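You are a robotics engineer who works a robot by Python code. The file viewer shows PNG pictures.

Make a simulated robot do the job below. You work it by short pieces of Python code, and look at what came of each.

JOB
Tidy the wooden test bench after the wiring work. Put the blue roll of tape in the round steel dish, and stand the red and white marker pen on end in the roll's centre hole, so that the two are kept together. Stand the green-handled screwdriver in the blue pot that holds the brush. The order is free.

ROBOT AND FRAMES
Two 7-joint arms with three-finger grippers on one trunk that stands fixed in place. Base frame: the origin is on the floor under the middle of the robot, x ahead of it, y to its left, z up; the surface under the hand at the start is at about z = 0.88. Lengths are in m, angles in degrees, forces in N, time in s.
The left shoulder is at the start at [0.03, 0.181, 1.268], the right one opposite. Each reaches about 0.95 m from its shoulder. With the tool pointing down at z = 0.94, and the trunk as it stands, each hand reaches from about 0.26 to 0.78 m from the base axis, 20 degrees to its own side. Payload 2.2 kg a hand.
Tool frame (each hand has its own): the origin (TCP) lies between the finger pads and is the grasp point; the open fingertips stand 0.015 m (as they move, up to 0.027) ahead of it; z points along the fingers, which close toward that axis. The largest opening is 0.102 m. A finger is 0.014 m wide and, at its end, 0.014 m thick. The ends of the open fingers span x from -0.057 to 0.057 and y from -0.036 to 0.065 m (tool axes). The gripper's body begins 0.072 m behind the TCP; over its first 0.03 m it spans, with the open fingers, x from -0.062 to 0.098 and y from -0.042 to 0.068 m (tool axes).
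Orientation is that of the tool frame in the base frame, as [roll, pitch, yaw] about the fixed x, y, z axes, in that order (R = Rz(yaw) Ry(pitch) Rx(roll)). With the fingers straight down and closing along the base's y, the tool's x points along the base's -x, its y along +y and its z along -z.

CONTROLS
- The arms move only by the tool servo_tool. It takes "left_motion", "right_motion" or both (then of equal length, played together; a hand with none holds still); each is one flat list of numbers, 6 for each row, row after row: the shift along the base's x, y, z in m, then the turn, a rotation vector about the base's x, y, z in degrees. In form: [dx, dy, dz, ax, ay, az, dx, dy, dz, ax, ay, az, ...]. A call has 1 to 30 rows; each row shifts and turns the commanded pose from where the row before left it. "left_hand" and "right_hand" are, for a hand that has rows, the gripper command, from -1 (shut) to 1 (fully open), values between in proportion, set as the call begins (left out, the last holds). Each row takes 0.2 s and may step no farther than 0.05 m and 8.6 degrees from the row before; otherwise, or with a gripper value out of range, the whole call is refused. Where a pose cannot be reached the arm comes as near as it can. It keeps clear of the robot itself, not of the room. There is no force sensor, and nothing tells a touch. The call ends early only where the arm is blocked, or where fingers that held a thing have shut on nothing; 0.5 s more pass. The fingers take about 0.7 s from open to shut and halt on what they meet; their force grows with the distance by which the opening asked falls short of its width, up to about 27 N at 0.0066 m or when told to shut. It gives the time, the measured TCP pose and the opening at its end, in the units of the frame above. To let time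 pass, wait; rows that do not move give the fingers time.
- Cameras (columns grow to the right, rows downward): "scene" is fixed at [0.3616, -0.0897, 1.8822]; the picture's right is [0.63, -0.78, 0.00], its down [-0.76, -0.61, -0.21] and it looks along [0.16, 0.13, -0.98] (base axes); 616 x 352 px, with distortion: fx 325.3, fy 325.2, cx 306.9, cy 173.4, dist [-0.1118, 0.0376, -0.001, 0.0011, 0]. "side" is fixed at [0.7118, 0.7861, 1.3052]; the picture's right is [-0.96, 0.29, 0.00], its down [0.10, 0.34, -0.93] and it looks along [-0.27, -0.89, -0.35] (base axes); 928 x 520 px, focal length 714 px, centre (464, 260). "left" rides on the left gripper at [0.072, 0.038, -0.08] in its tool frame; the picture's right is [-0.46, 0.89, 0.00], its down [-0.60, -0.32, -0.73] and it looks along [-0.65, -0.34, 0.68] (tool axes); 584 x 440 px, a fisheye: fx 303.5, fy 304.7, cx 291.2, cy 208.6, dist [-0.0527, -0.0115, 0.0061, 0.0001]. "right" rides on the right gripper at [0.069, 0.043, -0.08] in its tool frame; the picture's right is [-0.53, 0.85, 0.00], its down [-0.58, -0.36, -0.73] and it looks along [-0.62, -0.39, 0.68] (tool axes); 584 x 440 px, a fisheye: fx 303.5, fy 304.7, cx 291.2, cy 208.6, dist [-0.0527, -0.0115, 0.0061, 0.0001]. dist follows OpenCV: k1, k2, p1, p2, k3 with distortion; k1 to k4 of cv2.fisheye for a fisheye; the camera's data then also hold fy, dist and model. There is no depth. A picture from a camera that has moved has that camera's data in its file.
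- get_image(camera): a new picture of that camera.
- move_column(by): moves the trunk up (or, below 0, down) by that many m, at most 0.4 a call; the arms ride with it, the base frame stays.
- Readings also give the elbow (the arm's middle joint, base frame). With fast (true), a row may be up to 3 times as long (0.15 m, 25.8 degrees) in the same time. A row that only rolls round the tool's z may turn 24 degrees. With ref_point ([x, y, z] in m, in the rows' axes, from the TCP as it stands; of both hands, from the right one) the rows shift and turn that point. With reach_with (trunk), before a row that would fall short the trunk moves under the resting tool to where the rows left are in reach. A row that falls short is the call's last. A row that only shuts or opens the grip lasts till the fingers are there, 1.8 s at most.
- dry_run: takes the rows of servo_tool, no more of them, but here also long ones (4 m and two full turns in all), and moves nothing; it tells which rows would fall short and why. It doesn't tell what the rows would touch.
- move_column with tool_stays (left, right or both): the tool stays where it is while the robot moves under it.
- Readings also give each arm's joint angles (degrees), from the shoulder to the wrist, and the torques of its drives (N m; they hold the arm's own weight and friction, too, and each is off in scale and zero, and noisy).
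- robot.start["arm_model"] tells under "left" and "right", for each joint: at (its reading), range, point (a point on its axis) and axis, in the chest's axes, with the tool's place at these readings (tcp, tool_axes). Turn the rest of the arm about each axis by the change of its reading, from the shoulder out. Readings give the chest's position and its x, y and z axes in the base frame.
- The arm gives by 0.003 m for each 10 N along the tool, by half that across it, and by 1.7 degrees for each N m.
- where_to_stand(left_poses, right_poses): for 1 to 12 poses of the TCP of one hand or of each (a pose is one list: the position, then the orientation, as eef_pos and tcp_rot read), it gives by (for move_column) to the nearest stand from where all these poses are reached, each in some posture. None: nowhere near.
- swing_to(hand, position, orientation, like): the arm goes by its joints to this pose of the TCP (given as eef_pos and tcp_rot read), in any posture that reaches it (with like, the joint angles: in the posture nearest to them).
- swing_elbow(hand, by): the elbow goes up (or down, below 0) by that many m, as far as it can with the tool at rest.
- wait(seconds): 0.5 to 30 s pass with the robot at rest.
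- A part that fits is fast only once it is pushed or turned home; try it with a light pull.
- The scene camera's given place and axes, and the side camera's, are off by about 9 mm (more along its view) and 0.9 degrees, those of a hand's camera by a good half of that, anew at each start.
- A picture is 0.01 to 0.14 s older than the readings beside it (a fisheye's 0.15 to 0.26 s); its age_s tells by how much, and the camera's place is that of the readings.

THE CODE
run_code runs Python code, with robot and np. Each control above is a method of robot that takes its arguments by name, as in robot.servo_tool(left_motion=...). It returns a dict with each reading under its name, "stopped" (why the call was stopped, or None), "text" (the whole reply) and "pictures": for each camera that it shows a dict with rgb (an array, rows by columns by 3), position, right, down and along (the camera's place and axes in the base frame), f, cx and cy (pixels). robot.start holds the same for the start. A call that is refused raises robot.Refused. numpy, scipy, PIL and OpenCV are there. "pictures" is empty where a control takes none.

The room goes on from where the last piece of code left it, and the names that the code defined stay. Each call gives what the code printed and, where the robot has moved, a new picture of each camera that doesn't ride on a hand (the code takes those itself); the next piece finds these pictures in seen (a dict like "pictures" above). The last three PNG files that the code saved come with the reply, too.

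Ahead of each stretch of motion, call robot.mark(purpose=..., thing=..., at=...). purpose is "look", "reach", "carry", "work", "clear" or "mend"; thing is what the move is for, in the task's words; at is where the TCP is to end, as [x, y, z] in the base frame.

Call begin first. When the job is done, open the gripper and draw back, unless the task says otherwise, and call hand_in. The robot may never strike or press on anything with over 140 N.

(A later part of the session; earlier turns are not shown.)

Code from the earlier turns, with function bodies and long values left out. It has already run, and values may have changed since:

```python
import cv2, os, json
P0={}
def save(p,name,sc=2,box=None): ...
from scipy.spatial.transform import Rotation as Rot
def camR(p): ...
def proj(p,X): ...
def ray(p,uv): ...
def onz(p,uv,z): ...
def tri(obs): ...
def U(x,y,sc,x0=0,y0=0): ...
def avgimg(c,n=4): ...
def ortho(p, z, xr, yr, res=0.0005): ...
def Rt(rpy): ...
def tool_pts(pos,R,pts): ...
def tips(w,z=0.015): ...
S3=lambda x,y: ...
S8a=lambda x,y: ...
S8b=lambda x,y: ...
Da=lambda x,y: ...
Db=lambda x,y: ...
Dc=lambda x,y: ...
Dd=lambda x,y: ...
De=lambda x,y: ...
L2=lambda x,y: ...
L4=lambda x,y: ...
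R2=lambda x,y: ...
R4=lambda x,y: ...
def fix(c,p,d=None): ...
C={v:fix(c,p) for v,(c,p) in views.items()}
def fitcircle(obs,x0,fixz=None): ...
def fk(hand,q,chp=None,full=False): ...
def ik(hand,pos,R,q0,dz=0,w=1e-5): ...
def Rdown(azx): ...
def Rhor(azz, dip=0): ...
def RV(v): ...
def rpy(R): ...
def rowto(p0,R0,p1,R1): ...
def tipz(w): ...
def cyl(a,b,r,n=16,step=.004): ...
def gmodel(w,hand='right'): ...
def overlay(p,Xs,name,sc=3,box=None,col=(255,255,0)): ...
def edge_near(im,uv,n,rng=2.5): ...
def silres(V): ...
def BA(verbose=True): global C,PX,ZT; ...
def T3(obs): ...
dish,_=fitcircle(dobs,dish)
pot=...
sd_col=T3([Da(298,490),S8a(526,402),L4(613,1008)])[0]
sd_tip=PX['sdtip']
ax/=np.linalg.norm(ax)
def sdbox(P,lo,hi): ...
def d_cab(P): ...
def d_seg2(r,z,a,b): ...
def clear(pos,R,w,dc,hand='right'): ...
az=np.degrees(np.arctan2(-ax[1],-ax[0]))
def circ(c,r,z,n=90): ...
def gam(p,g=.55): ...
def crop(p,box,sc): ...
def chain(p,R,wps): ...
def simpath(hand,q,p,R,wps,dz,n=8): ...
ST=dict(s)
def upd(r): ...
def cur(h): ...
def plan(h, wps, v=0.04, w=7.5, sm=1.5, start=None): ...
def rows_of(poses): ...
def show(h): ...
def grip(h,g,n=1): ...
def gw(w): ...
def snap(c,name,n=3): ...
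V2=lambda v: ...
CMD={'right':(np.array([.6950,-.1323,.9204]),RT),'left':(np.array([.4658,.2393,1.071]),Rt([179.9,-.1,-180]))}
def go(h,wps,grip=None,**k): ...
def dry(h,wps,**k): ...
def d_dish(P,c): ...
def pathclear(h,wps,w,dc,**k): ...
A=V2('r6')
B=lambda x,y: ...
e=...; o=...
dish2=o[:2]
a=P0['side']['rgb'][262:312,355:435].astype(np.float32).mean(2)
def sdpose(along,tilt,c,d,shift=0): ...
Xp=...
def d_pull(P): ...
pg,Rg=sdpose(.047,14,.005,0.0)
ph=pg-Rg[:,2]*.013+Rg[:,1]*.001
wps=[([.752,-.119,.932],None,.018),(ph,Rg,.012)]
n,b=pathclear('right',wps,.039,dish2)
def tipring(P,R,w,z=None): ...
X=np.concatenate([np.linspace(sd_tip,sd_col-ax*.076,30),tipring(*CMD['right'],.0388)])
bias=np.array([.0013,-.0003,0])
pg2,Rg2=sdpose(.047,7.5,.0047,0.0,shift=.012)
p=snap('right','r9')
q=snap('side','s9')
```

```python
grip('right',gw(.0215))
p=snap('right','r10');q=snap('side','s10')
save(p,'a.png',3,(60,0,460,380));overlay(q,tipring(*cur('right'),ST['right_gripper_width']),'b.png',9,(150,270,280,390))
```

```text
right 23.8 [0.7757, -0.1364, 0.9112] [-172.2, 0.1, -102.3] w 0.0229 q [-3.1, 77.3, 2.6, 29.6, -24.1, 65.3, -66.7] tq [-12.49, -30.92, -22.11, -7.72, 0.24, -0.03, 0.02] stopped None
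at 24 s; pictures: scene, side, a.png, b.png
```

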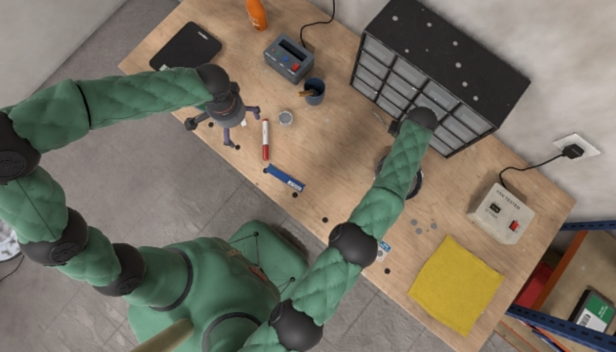

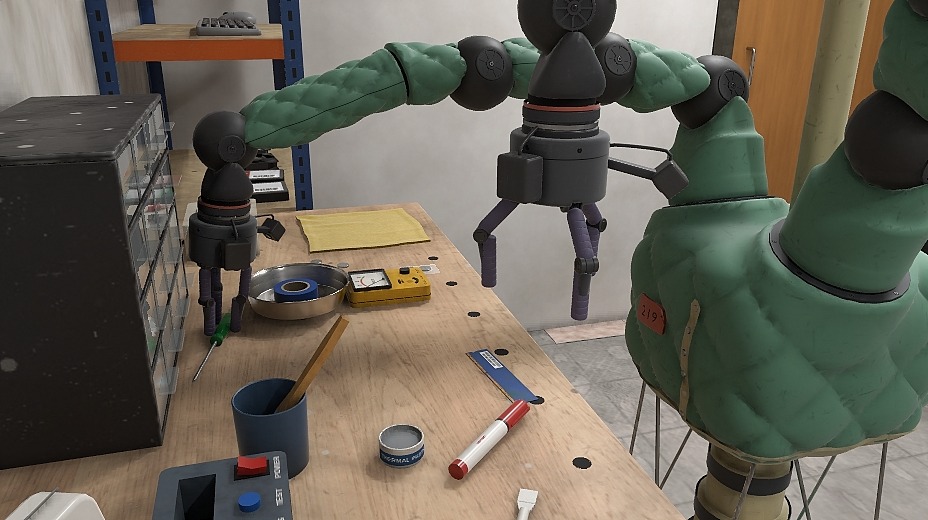

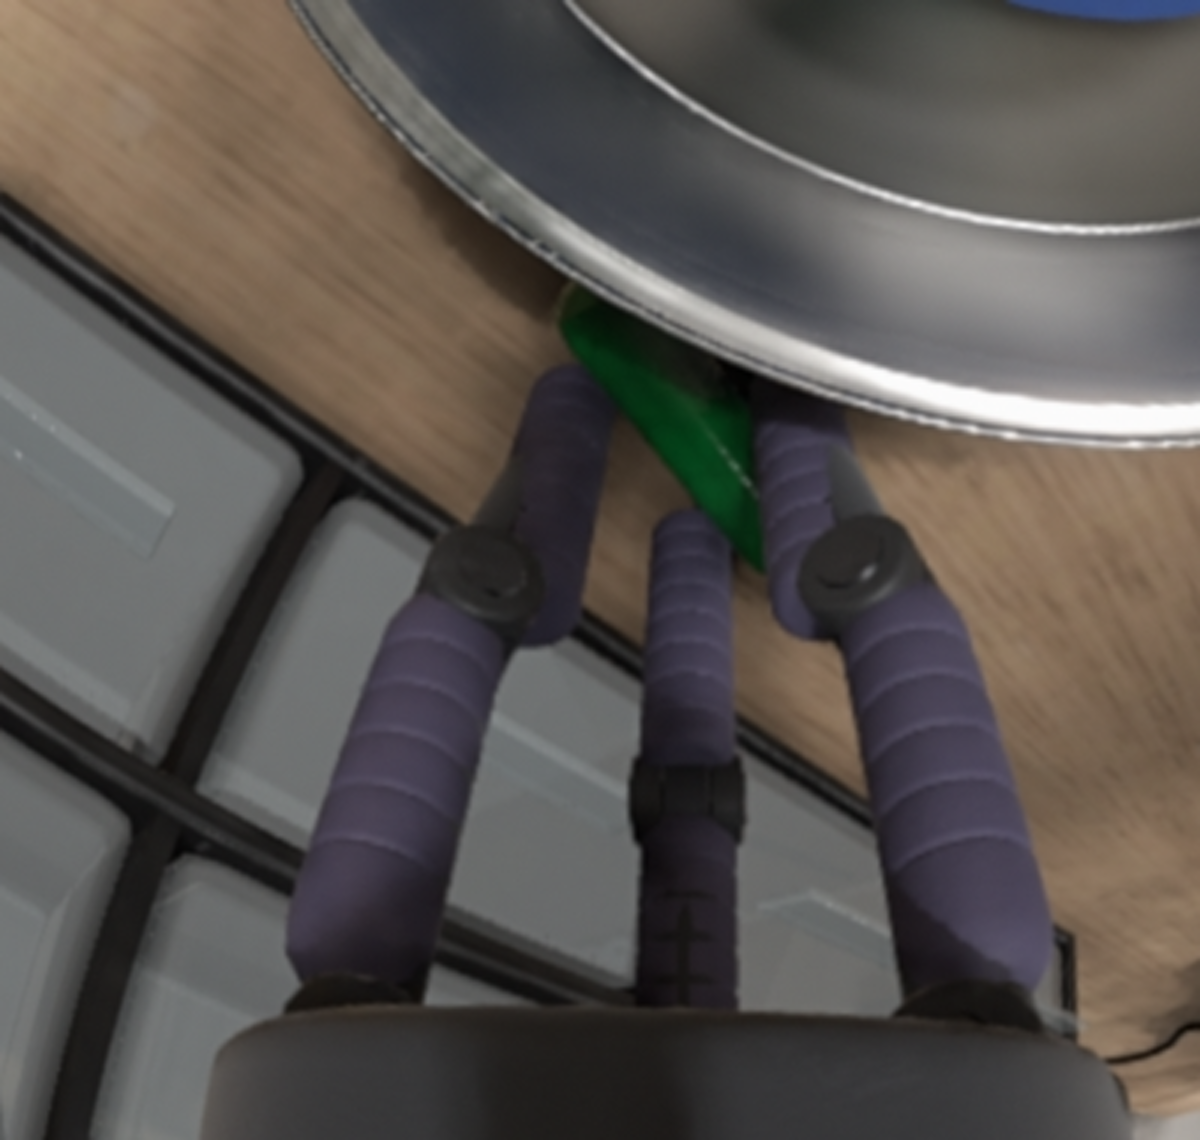

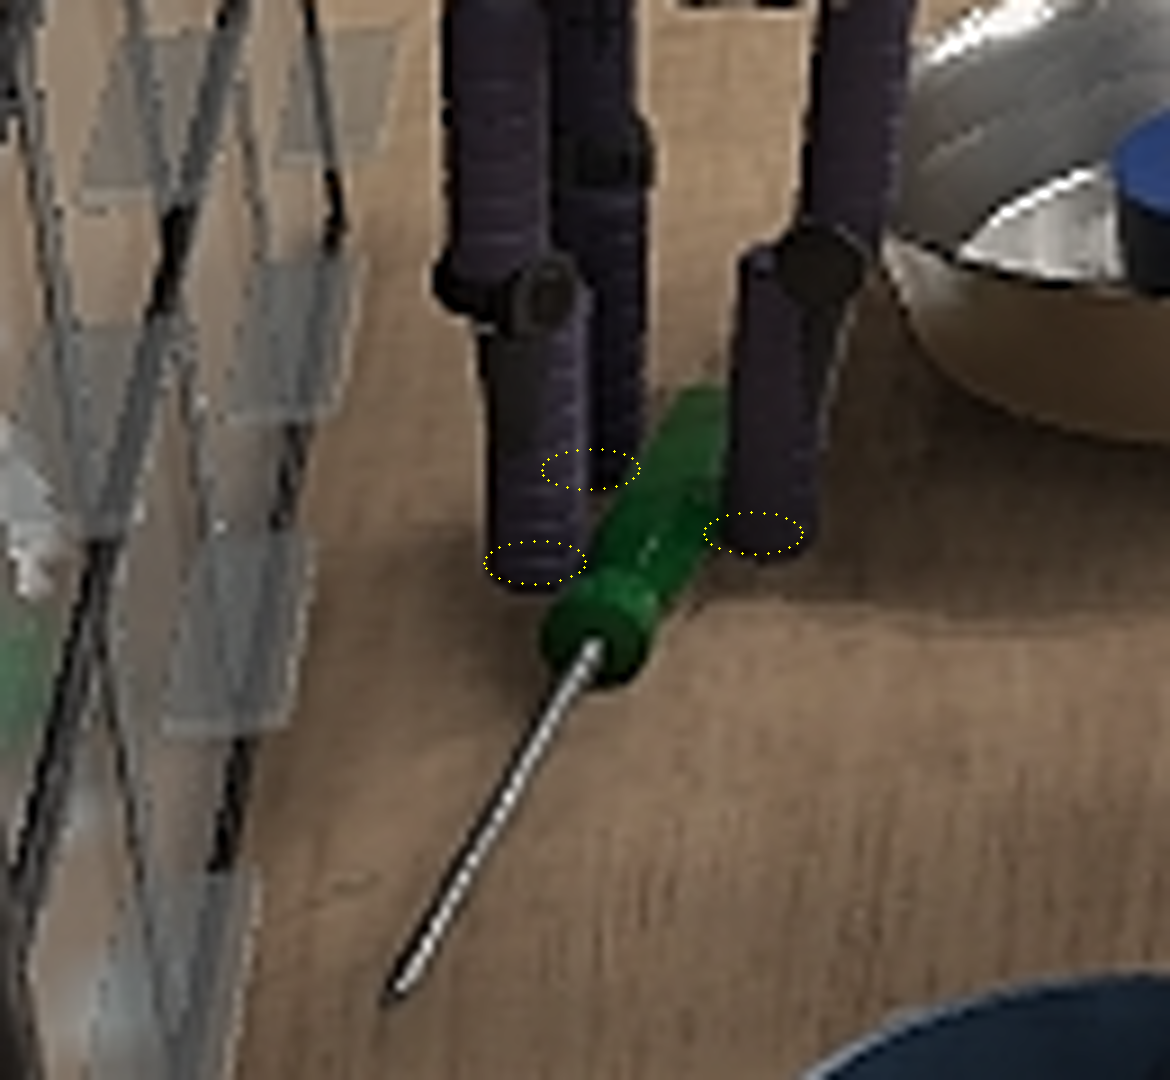

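```python
wps=[([.772,-.130,.925],Rg2,.01),([.75,-.095,.95],Rg2,.02)]
print(pathclear('right',wps,.023,dish2))
robot.mark(purpose='carry',thing='green-handled screwdriver',at=[.75,.17,1.02])
go('right',wps)
p=snap('right','r11');q=snap('side','s11');o=snap('scene','c11');l=snap('left','l11')
SD=np.array([[x,.005,.0225] for x in np.linspace(-.142,.029,25)])
X=tool_pts(*cur('right'),SD)
overlay(p,X,'a.png',3,(60,0,460,380));overlay(q,X,'b.png',8,(170,250,310,400))
```

```text
(6, {'cab': ('body', 20.3), 'pull': ('body', 5.6), 'dish': ('k0', 11.7), 'table': ('f0', 2.3)})
right 25.5 [0.7498, -0.0938, 0.9488] [-172.3, 0.0, -102.3] w 0.0229 q [-7.6, 65.8, 8.8, 40.3, -25.4, 62.3, -60.0] tq [-12.98, -32.71, -24.79, -8.93, 0.2, -0.01, 0.0] stopped None
 rows 6 err mm [-0.2  1.2 -1.2] deg [-0.0431 -0.1953  0.2713]
at 25 s; pictures: scene, side, a.png, b.png
```

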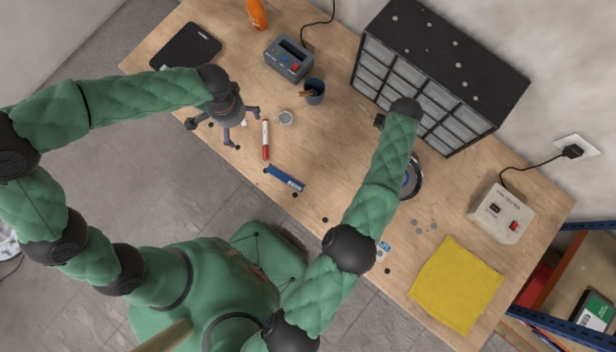

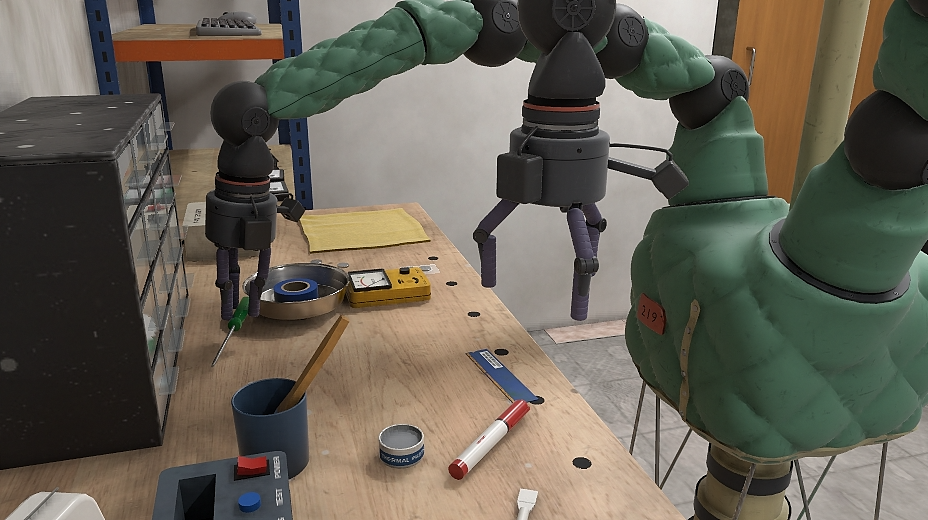

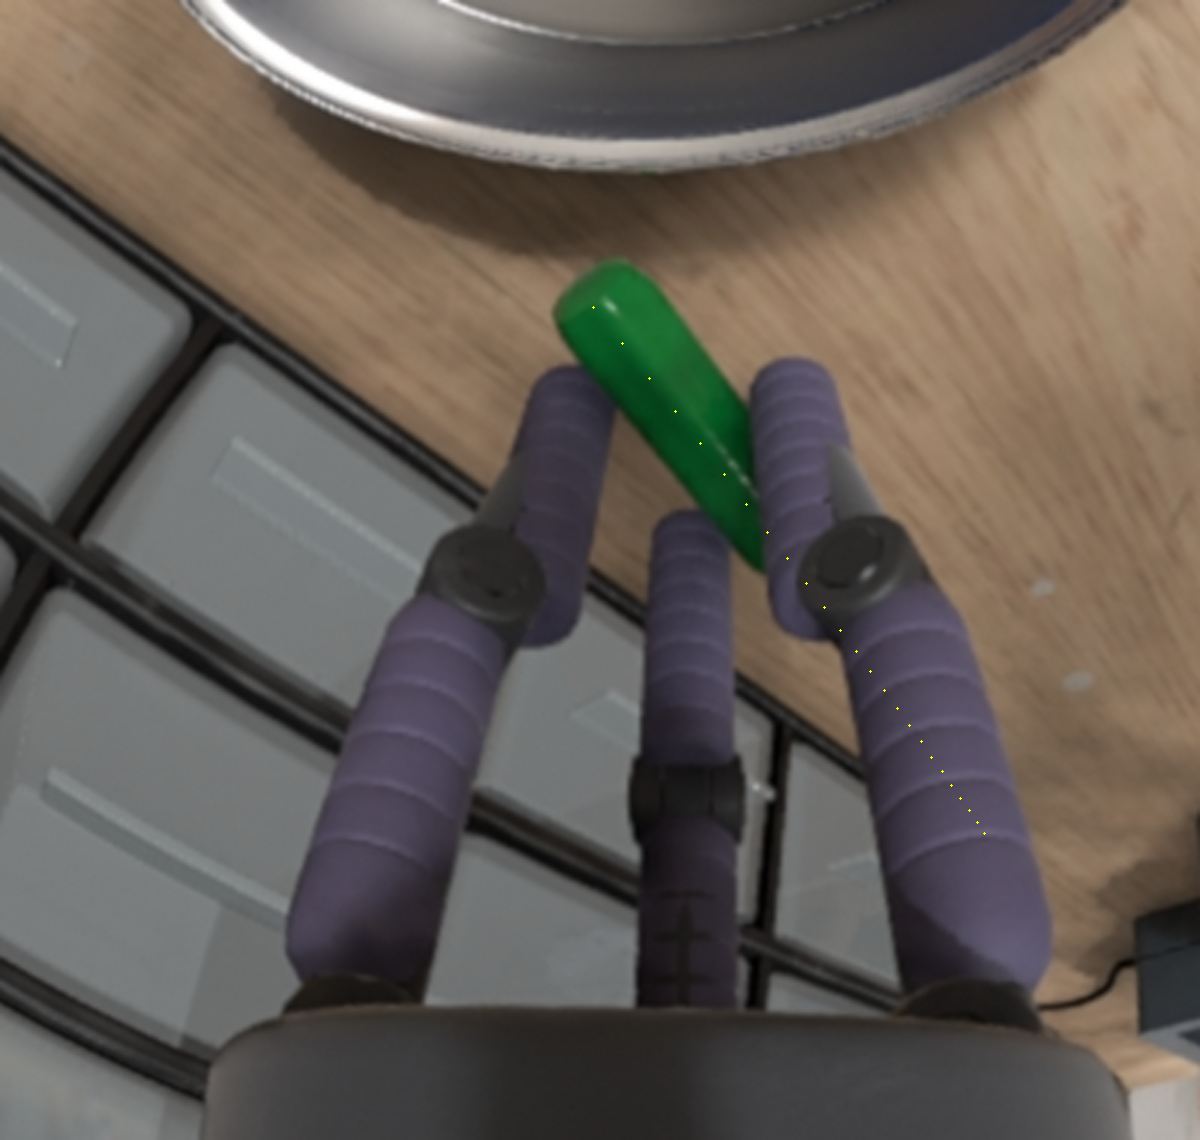

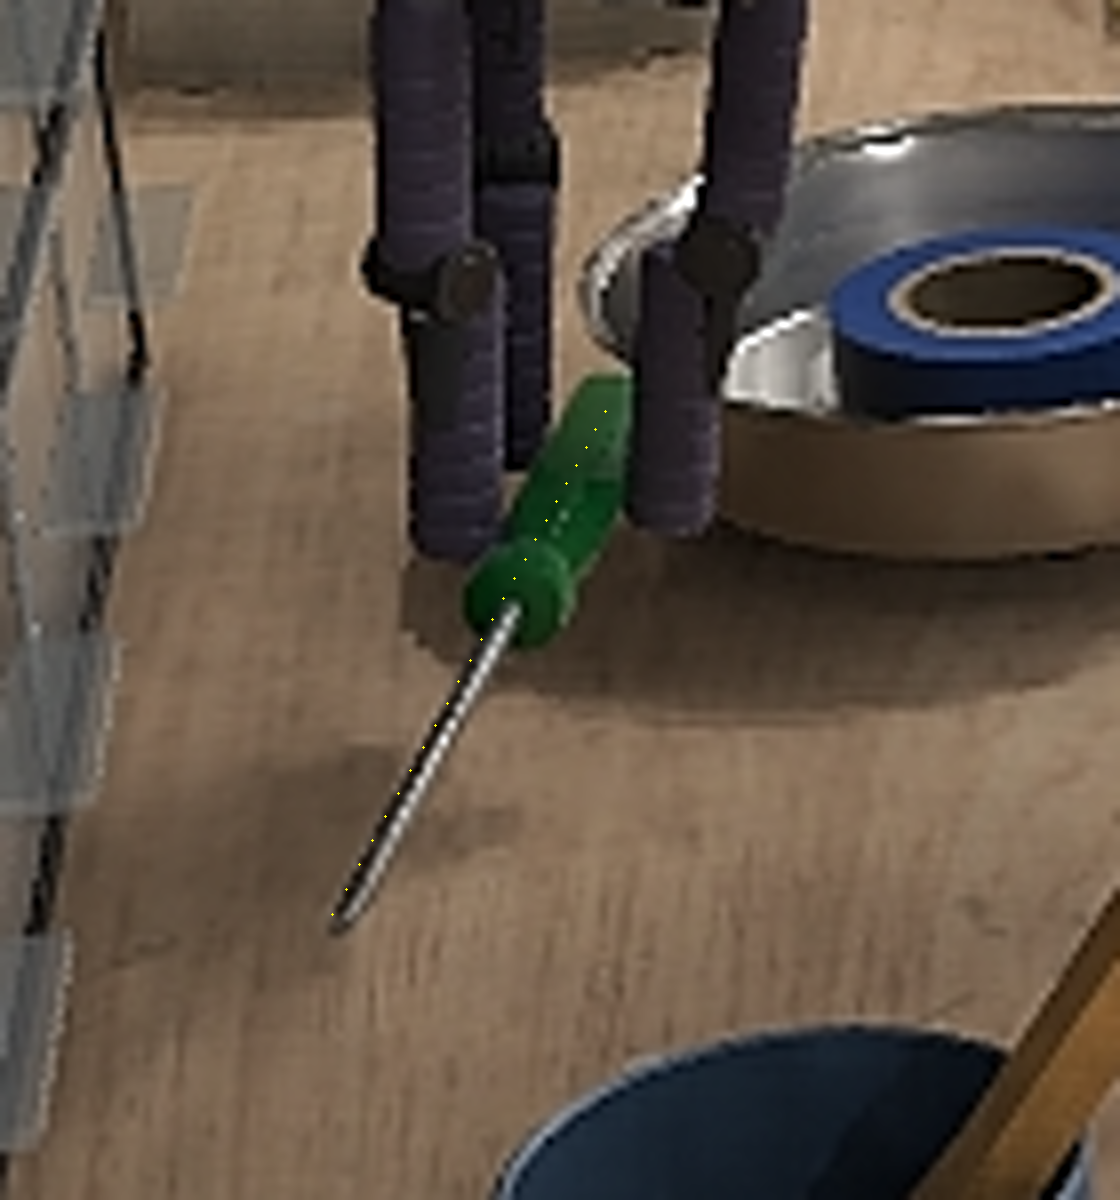

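```python
sc8=gam(snap('scene','c11',10),.5);l8=gam(snap('left','l11',8),.55);s8=gam(snap('side','s11',4),.55)
G7=lambda x,y:U(x,y,7,220,305)
def ony(p,uv,y):
    d=ray(p,uv);return p['position']+d*(y-p['position'][1])/d[1]
print([ony(C['s11'],G7(*xy),y) for xy,y in (((856,92),.186),((903,118),.186),((555,565),.186),((600,612),.186),((843,72),.174),((530,545),.174))])
def brush(th=33.5,hw=.018,L=.17):
    top=PX['brush'];d=np.array([np.sin(np.radians(th)),0,-np.cos(np.radians(th))]);n=np.array([-d[2],0,d[0]]);y=np.array([0,1.,0]);o=[]
    for t in np.arange(0,L+.001,.005):
        w=np.interp(t,[0,.08,.115,.2],[.006,.006,hw,hw]);o+=[top+d*t+n*.004+y*w,top+d*t+n*.004-y*w]
    return np.array(o)
X=np.concatenate([brush(),circ(pot,.0336,.954,40),circ(pot,.0336,ZT,40)])
overlay(sc8,X,'a.png',24,(292,70,332,110));overlay(s8,X,'b.png',7,(220,305,360,465))
c=proj(l8,[pot[0],pot[1],.96])[0].astype(int);print(c);overlay(l8,X,'c.png',7,(c[0]-80,c[1]-80,c[0]+60,c[1]+70))
```

```text
[array([0.6478, 0.186 , 1.0281]), array([0.6419, 0.186 , 1.0236]), array([0.6911, 0.186 , 0.9644]), array([0.6858, 0.186 , 0.9564]), array([0.6482, 0.174 , 1.0257]), array([0.6938, 0.174 , 0.9612])]
[335 276]
at 25 s; pictures: a.png, b.png, c.png
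```

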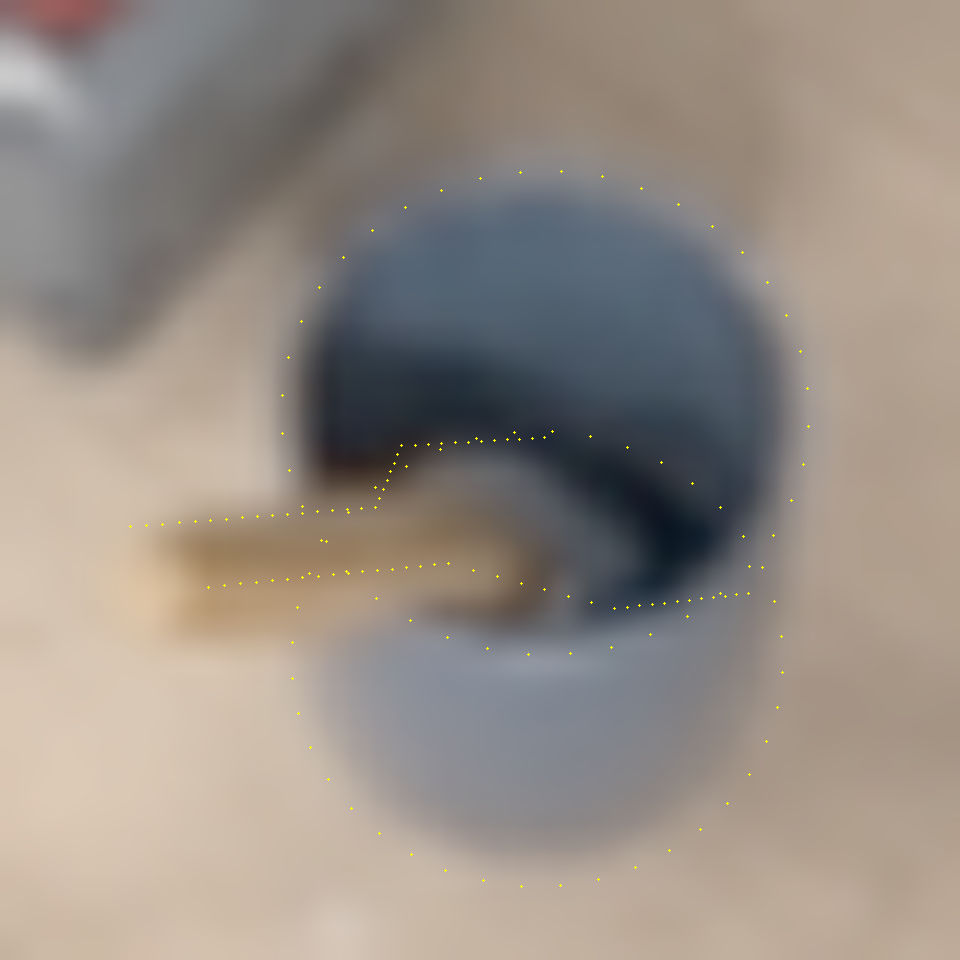

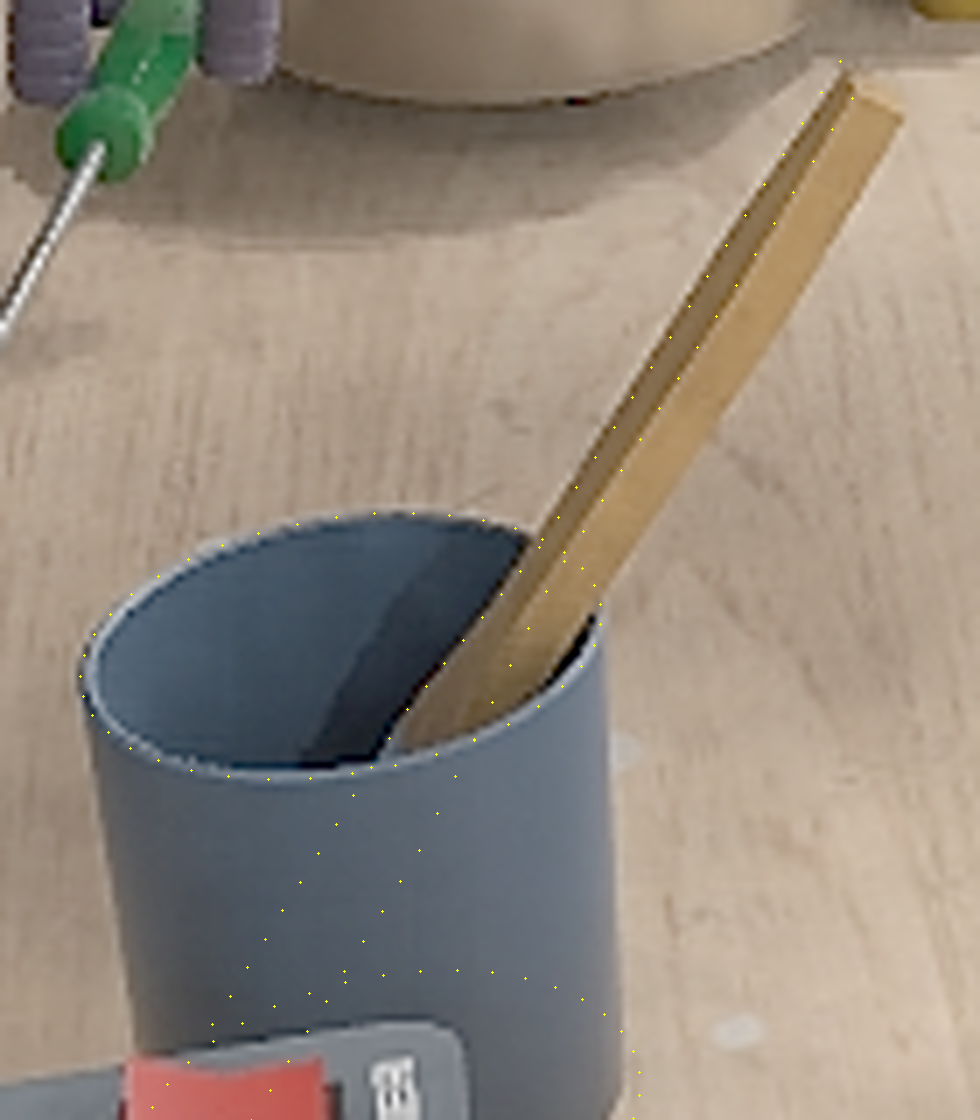

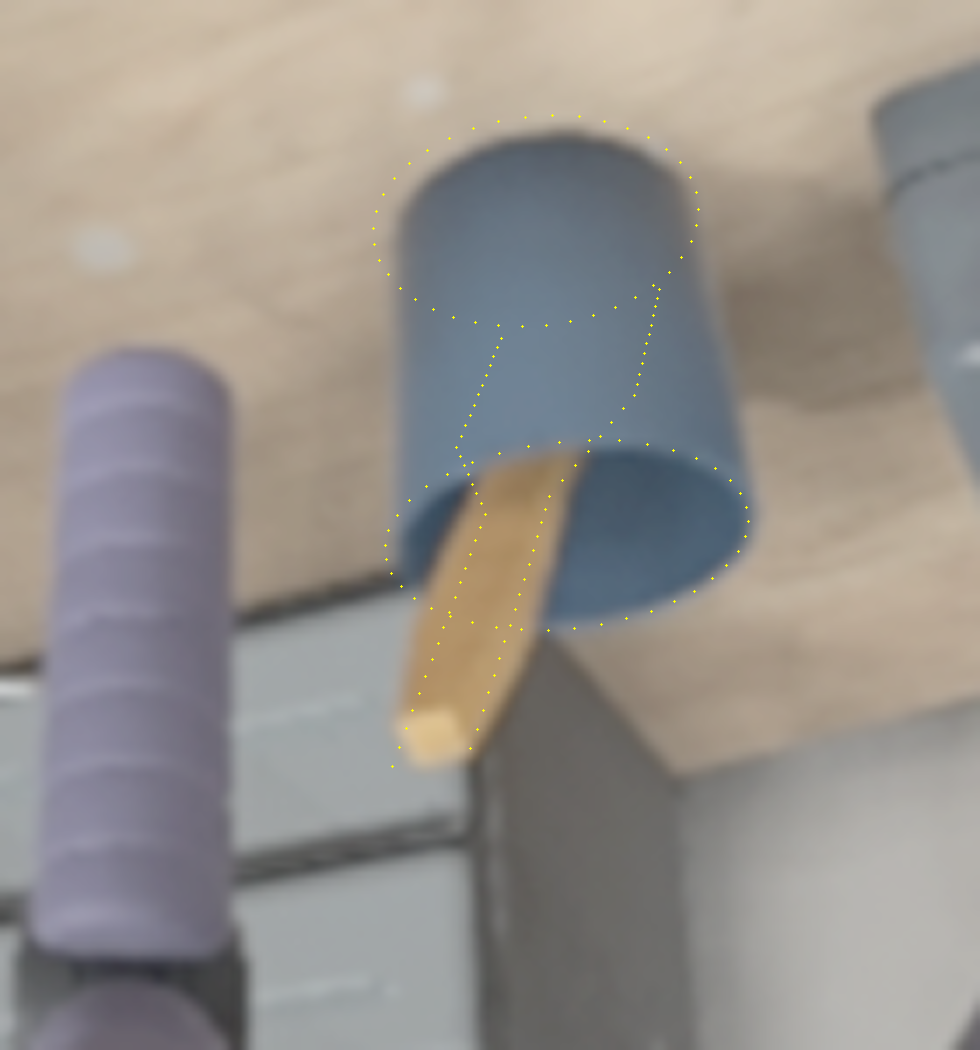

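```python
TIP=np.array([-.1425,.005,.0245])
BR=np.concatenate([brush(hw=.015)[:44],brush(hw=.015)[:44]-np.array([.0067,0,.0044])])
from scipy.spatial import cKDTree
brT=cKDTree(BR);rimT=cKDTree(circ(pot,.033,.954,120))
def more(pos,R,w=.023):
    P=tool_pts(pos,R,np.concatenate(list(gmodel(w).values())));S=tool_pts(pos,R,SD)
    PL=tool_pts(*CMD['left'],np.concatenate(list(gmodel(.1,'left').values())))
    return dict(brush=round(brT.query(P)[0].min()*1000),sd_brush=round(brT.query(S)[0].min()*1000),rim=round(rimT.query(P)[0].min()*1000),cab=round(min(d_cab(P).min(),d_pull(P).min(),d_pull(S).min())*1000),left=round(cKDTree(PL).query(np.concatenate([P,S]))[0].min()*1000),tipz=round(S[0,2],3))
Tt=np.array([pot[0]-.011,pot[1]-.0215,ZT+.004])
qn=np.array(ST['right_joint angles'])
for rot in (0,8,15,25,35):
    Rf=Rhor(12,27);Rf=RV(Rf[:,0]*rot)@Rf;pf=Tt-Rf@TIP
    phv=np.array([pot[0]+.008,pot[1]-.0215,.972])-Rf@TIP
    print(rot,pf,more(pf,Rf),more(pf,Rf,.05))
    wps=[(np.array([.70,-.04,1.01]),Rhor(-75,75)),(np.array([.70,.04,1.07]),Rhor(-30,52)),(phv,Rf),(pf,Rf)]
    simpath('right',qn,*CMD['right'],wps,-.1);dry('right',wps)
```

```text
0 [0.7489 0.1721 1.0209] {'brush': 3, 'sd_brush': 25, 'rim': 35, 'cab': 61, 'left': 28, 'tipz': np.float64(0.884)} {'brush': 3, 'sd_brush': 25, 'rim': 24, 'cab': 52, 'left': 28, 'tipz': np.float64(0.884)}
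   [ 0.7  -0.04  1.01] [-18.  64.   8.  44. -35.  75. -75.] 0.0 [[0.37, -0.12, 1.3], [0.68, 0.02, 1.23]]
   [0.7  0.04 1.07] [-29.  50.  17.  61. -63.  57. -88.] 0.0 [[0.32, -0.09, 1.37], [0.58, 0.11, 1.25]]
   [0.7679 0.1721 1.1101] [ -30.   49.   26.   55. -107.   26.  -79.] 0.0001 [[0.32, -0.07, 1.35], [0.57, 0.13, 1.21]]
   [0.7489 0.1721 1.0209] [ -28.   50.   38.   50. -123.   28.  -62.] 0.0001 [[0.32, -0.06, 1.3], [0.55, 0.13, 1.12]]
every row is in reach
8 [0.7492 0.1686 1.0211] {'brush': 12, 'sd_brush': 25, 'rim': 36, 'cab': 60, 'left': 61, 'tipz': np.float64(0.884)} {'brush': 12, 'sd_brush': 25, 'rim': 25, 'cab': 49, 'left': 61, 'tipz': np.float64(0.884)}
   [ 0.7  -0.04  1.01] [-18.  64.   8.  44. -35.  75. -75.] 0.0 [[0.37, -0.12, 1.3], [0.68, 0.02, 1.23]]
   [0.7  0.04 1.07] [-29.  50.  17.  61. -63.  57. -88.] 0.0 [[0.32, -0.09, 1.37], [0.58, 0.11, 1.25]]
   [0.7682 0.1686 1.1103] [ -27.   44.   33.   52. -113.   15.  -75.] 0.0002 [[0.32, -0.09, 1.35], [0.58, 0.1, 1.21]]
   [0.7492 0.1686 1.0211] [ -25.   43.   53.   38. -132.   17.  -57.] 0.0001 [[0.31, -0.09, 1.29], [0.56, 0.1, 1.12]]
every row is in reach
15 [0.7499 0.1656 1.0211] {'brush': 22, 'sd_brush': 26, 'rim': 36, 'cab': 59, 'left': 90, 'tipz': np.float64(0.884)} {'brush': 22, 'sd_brush': 26, 'rim': 26, 'cab': 47, 'left': 90, 'tipz': np.float64(0.884)}
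   [ 0.7  -0.04  1.01] [-18.  64.   8.  44. -35.  75. -75.] 0.0 [[0.37, -0.12, 1.3], [0.68, 0.02, 1.23]]
   [0.7  0.04 1.07] [-29.  50.  17.  61. -63.  57. -88.] 0.0 [[0.32, -0.09, 1.37], [0.58, 0.11, 1.25]]
   [0.7689 0.1656 1.1103] [ -24.   40.   43.   44. -113.    5.  -77.] 0.0003 [[0.31, -0.11, 1.33], [0.59, 0.07, 1.21]]
   [0.7499 0.1656 1.0211] [ -22.   39.   72.   15. -121.    4.  -71.] 0.0001 [[0.29, -0.1, 1.25], [0.57, 0.07, 1.12]]
every row is in reach
25 [0.7513 0.1615 1.0208] {'brush': 37, 'sd_brush': 26, 'rim': 37, 'cab': 53, 'left': 126, 'tipz': np.float64(0.884)} {'brush': 31, 'sd_brush': 26, 'rim': 28, 'cab': 46, 'left': 126, 'tipz': np.float64(0.884)}
   [ 0.7  -0.04  1.01] [-18.  64.   8.  44. -35.  75. -75.] 0.0 [[0.37, -0.12, 1.3], [0.68, 0.02, 1.23]]
   [0.7  0.04 1.07] [-29.  50.  17.  61. -63.  57. -88.] 0.0 [[0.32, -0.09, 1.37], [0.58, 0.11, 1.25]]
   [0.7703 0.1615 1.11  ] [ -20.   40.   44.   41. -102.   -8.  -90.] 0.0003 [[0.32, -0.13, 1.32], [0.61, 0.03, 1.2]]
   [0.7513 0.1615 1.0208] [ -18.   40.   68.   18.  -93.  -10. -101.] 0.0001 [[0.3, -0.12, 1.24], [0.59, 0.03, 1.11]]
every row is in reach
35 [0.7534 0.1577 1.0201] {'brush': 49, 'sd_brush': 26, 'rim': 38, 'cab': 39, 'left': 158, 'tipz': np.float64(0.884)} {'brush': 36, 'sd_brush': 26, 'rim': 30, 'cab': 39, 'left': 158, 'tipz': np.float64(0.884)}
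   [ 0.7  -0.04  1.01] [-18.  64.   8.  44. -35.  75. -75.] 0.0 [[0.37, -0.12, 1.3], [0.68, 0.02, 1.23]]
   [0.7  0.04 1.07] [-29.  50.  17.  61. -63.  57. -88.] 0.0 [[0.32, -0.09, 1.37], [0.58, 0.11, 1.25]]
   [0.7724 0.1577 1.1094] [-16.  47.  29.  49. -99. -21. -96.] 0.0002 [[0.35, -0.14, 1.33], [0.64, -0.01, 1.19]]
   [0.7534 0.1577 1.0201] [ -14.   47.   45.   41.  -85.  -23. -113.] 0.0001 [[0.34, -0.14, 1.27], [0.62, -0.01, 1.11]]
every row is in reach
at 25 s; pictures: scene, side
```

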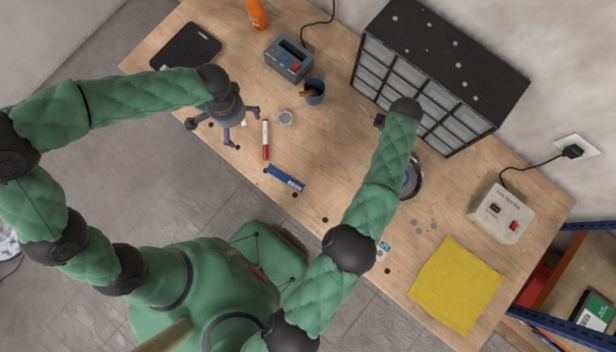

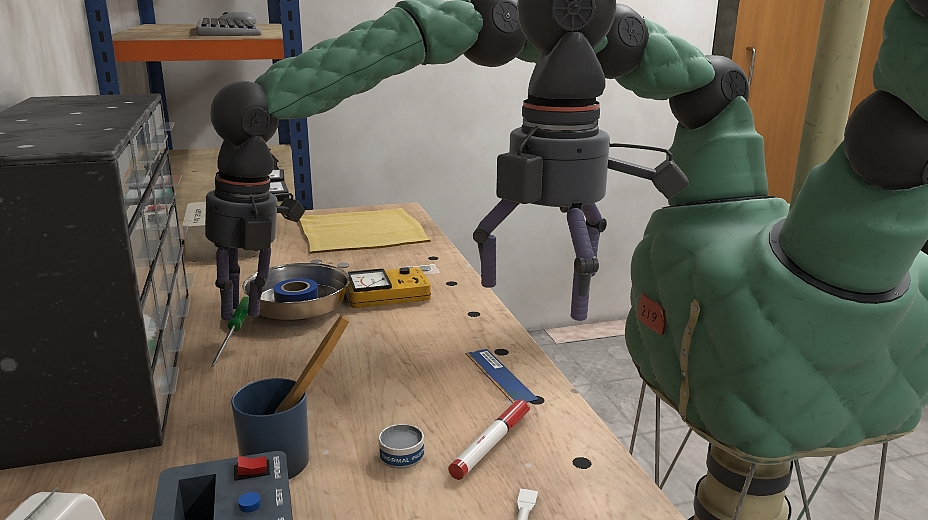

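```python
def slerp(Ra,Rb,t): return Rot.from_rotvec(t*Rot.from_matrix(Rb@Ra.T).as_rotvec()).as_matrix()@Ra
Rf=Rhor(12,27);Rf=RV(Rf[:,0]*30)@Rf;pf=Tt-Rf@TIP
phv=np.array([pot[0]+.008,pot[1]-.0215,.972])-Rf@TIP
Rc=CMD['right'][1]
wps=[(np.array([.715,-.04,1.01]),slerp(Rc,Rf,.25)),(np.array([.71,.05,1.085]),slerp(Rc,Rf,.65)),(np.array([.745,.125,1.115]),slerp(Rc,Rf,.95)),(phv,Rf,.018)]
poses=plan('right',wps,start=CMD['right'],w=7,sm=2.5);q=qn
for P_,R_ in poses:
    q,e=ik('right',P_,R_,q,-.1,1e-4);print(P_,more(P_,R_),q.round(0))
dry('right',wps+[(pf,Rf)],w=7,sm=2.5)
```

```text
[ 0.75  -0.095  0.95 ] {'brush': 216, 'sd_brush': 144, 'rim': 191, 'cab': 34, 'left': 297, 'tipz': np.float64(0.927)} [ -7.  68.   8.  38. -25.  64. -60.]
[ 0.7485 -0.0926  0.9526] {'brush': 212, 'sd_brush': 139, 'rim': 189, 'cab': 38, 'left': 292, 'tipz': np.float64(0.929)} [ -8.  66.   9.  40. -26.  62. -61.]
[ 0.7444 -0.0862  0.9596] {'brush': 204, 'sd_brush': 127, 'rim': 185, 'cab': 47, 'left': 281, 'tipz': np.float64(0.934)} [ -9.  62.  11.  44. -28.  59. -61.]
[ 0.7377 -0.0756  0.9711] {'brush': 191, 'sd_brush': 109, 'rim': 180, 'cab': 55, 'left': 264, 'tipz': np.float64(0.942)} [-10.  57.  14.  50. -32.  53. -62.]
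[ 0.7309 -0.065   0.9828] {'brush': 180, 'sd_brush': 95, 'rim': 177, 'cab': 64, 'left': 247, 'tipz': np.float64(0.95)} [-12.  52.  17.  55. -36.  48. -62.]
[ 0.7238 -0.0537  0.995 ] {'brush': 169, 'sd_brush': 85, 'rim': 177, 'cab': 65, 'left': 229, 'tipz': np.float64(0.957)} [-13.  47.  20.  59. -40.  43. -62.]
[ 0.718  -0.0425  1.0067] {'brush': 162, 'sd_brush': 80, 'rim': 169, 'cab': 66, 'left': 212, 'tipz': np.float64(0.963)} [-15.  44.  22.  63. -45.  39. -62.]
[ 0.7149 -0.0317  1.0168] {'brush': 157, 'sd_brush': 75, 'rim': 159, 'cab': 67, 'left': 198, 'tipz': np.float64(0.967)} [-16.  41.  24.  65. -50.  36. -62.]
[ 0.7139 -0.0202  1.0265] {'brush': 153, 'sd_brush': 70, 'rim': 150, 'cab': 68, 'left': 187, 'tipz': np.float64(0.97)} [-17.  38.  26.  67. -55.  32. -62.]
[ 0.7133 -0.0088  1.036 ] {'brush': 151, 'sd_brush': 66, 'rim': 143, 'cab': 71, 'left': 178, 'tipz': np.float64(0.973)} [-18.  36.  29.  68. -61.  29. -62.]
[0.7127 0.0021 1.0451] {'brush': 149, 'sd_brush': 64, 'rim': 137, 'cab': 70, 'left': 172, 'tipz': np.float64(0.975)} [-18.  34.  31.  69. -67.  26. -61.]
[0.712  0.0136 1.0547] {'brush': 141, 'sd_brush': 63, 'rim': 132, 'cab': 68, 'left': 169, 'tipz': np.float64(0.977)} [-19.  31.  34.  69. -73.  22. -60.]
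[0.7114 0.0251 1.0642] {'brush': 134, 'sd_brush': 62, 'rim': 129, 'cab': 66, 'left': 168, 'tipz': np.float64(0.979)} [-19.  29.  37.  69. -80.  19. -60.]
[0.7108 0.036  1.0733] {'brush': 129, 'sd_brush': 62, 'rim': 127, 'cab': 65, 'left': 164, 'tipz': np.float64(0.981)} [-19.  26.  41.  67. -86.  17. -59.]
[0.7115 0.0477 1.0819] {'brush': 123, 'sd_brush': 61, 'rim': 127, 'cab': 66, 'left': 162, 'tipz': np.float64(0.983)} [-20.  24.  45.  65. -93.  13. -59.]
[0.7147 0.0593 1.0884] {'brush': 119, 'sd_brush': 58, 'rim': 126, 'cab': 65, 'left': 161, 'tipz': np.float64(0.983)} [-19.  22.  49.  61. -98.  10. -59.]
[0.7202 0.0719 1.0938] {'brush': 114, 'sd_brush': 55, 'rim': 124, 'cab': 63, 'left': 159, 'tipz': np.float64(0.981)} [ -19.   22.   54.   56. -103.    6.  -60.]
[0.7262 0.0846 1.0989] {'brush': 111, 'sd_brush': 51, 'rim': 125, 'cab': 59, 'left': 158, 'tipz': np.float64(0.98)} [ -19.   21.   58.   50. -107.    2.  -63.]
[0.7318 0.0967 1.1037] {'brush': 108, 'sd_brush': 48, 'rim': 126, 'cab': 53, 'left': 158, 'tipz': np.float64(0.98)} [ -18.   22.   61.   44. -109.   -2.  -66.]
[0.7377 0.1094 1.1088] {'brush': 107, 'sd_brush': 46, 'rim': 128, 'cab': 49, 'left': 160, 'tipz': np.float64(0.98)} [ -18.   23.   62.   39. -111.   -6.  -70.]
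[0.7443 0.1218 1.1122] {'brush': 107, 'sd_brush': 42, 'rim': 131, 'cab': 48, 'left': 161, 'tipz': np.float64(0.98)} [ -18.   26.   62.   35. -112.  -10.  -74.]
[0.753  0.1353 1.113 ] {'brush': 107, 'sd_brush': 39, 'rim': 131, 'cab': 45, 'left': 162, 'tipz': np.float64(0.979)} [ -18.   30.   59.   32. -114.  -13.  -76.]
[0.7629 0.1486 1.1114] {'brush': 107, 'sd_brush': 36, 'rim': 129, 'cab': 43, 'left': 162, 'tipz': np.float64(0.976)} [ -18.   35.   56.   30. -116.  -15.  -76.]
[0.769  0.1566 1.1102] {'brush': 107, 'sd_brush': 37, 'rim': 129, 'cab': 41, 'left': 163, 'tipz': np.float64(0.974)} [ -18.   38.   53.   29. -117.  -16.  -76.]
[0.7713 0.1596 1.1097] {'brush': 107, 'sd_brush': 38, 'rim': 129, 'cab': 38, 'left': 164, 'tipz': np.float64(0.973)} [ -18.   39.   52.   29. -117.  -16.  -76.]
every row is in reach
at 25 s; pictures: scene, side
```

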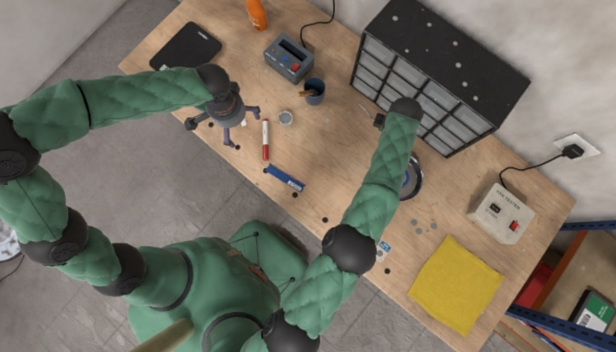

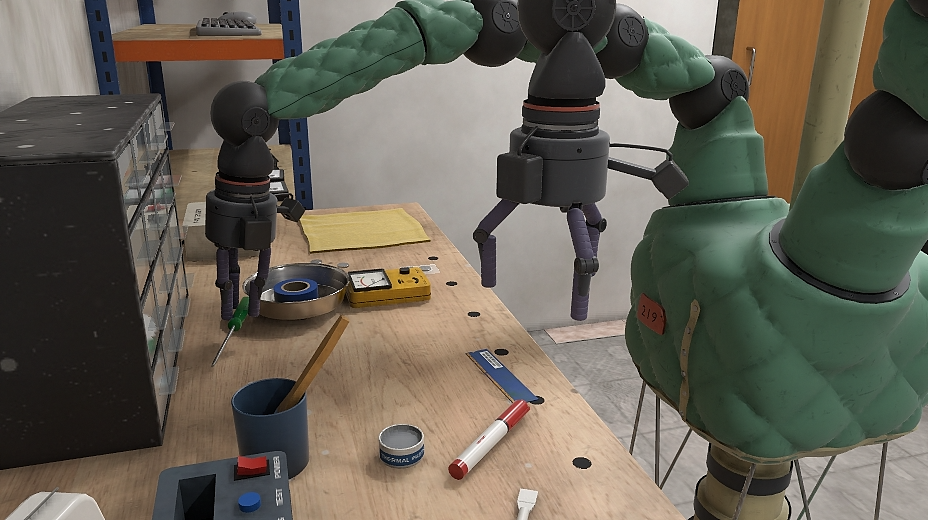

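```python
robot.mark(purpose='carry',thing='green-handled screwdriver',at=[float(x) for x in pf])
go('right',wps,w=7,sm=2.5)
p=snap('right','r12',5);q=snap('side','s12');o=snap('scene','c12');l=snap('left','l12',5)
SD=np.array([[x,.005,.0245] for x in np.linspace(-.1425,.029,13)])
X=np.concatenate([tool_pts(*cur('right'),SD),circ(pot,.0336,.954,24)])
overlay(gam(p,.7),X,'a.png',2);overlay(q,X,'b.png',4,(100,170,400,470));overlay(gam(l,.7),X,'c.png',5,(240,200,400,400))
```

```text
right 30.9 [0.769, 0.1592, 1.1087] [-149.7, -62.8, 12.1] w 0.0229 q [-18.0, 37.0, 56.8, 25.0, -120.3, -17.3, -72.8] tq [-11.74, -30.12, -26.33, -10.18, 0.75, 0.27, 0.05] stopped None
 rows 24 err mm [-2.2763 -0.3661 -1.036 ] deg [0.0919 0.2241 0.3671]
at 31 s; pictures: scene, side, a.png, b.png, c.png
```

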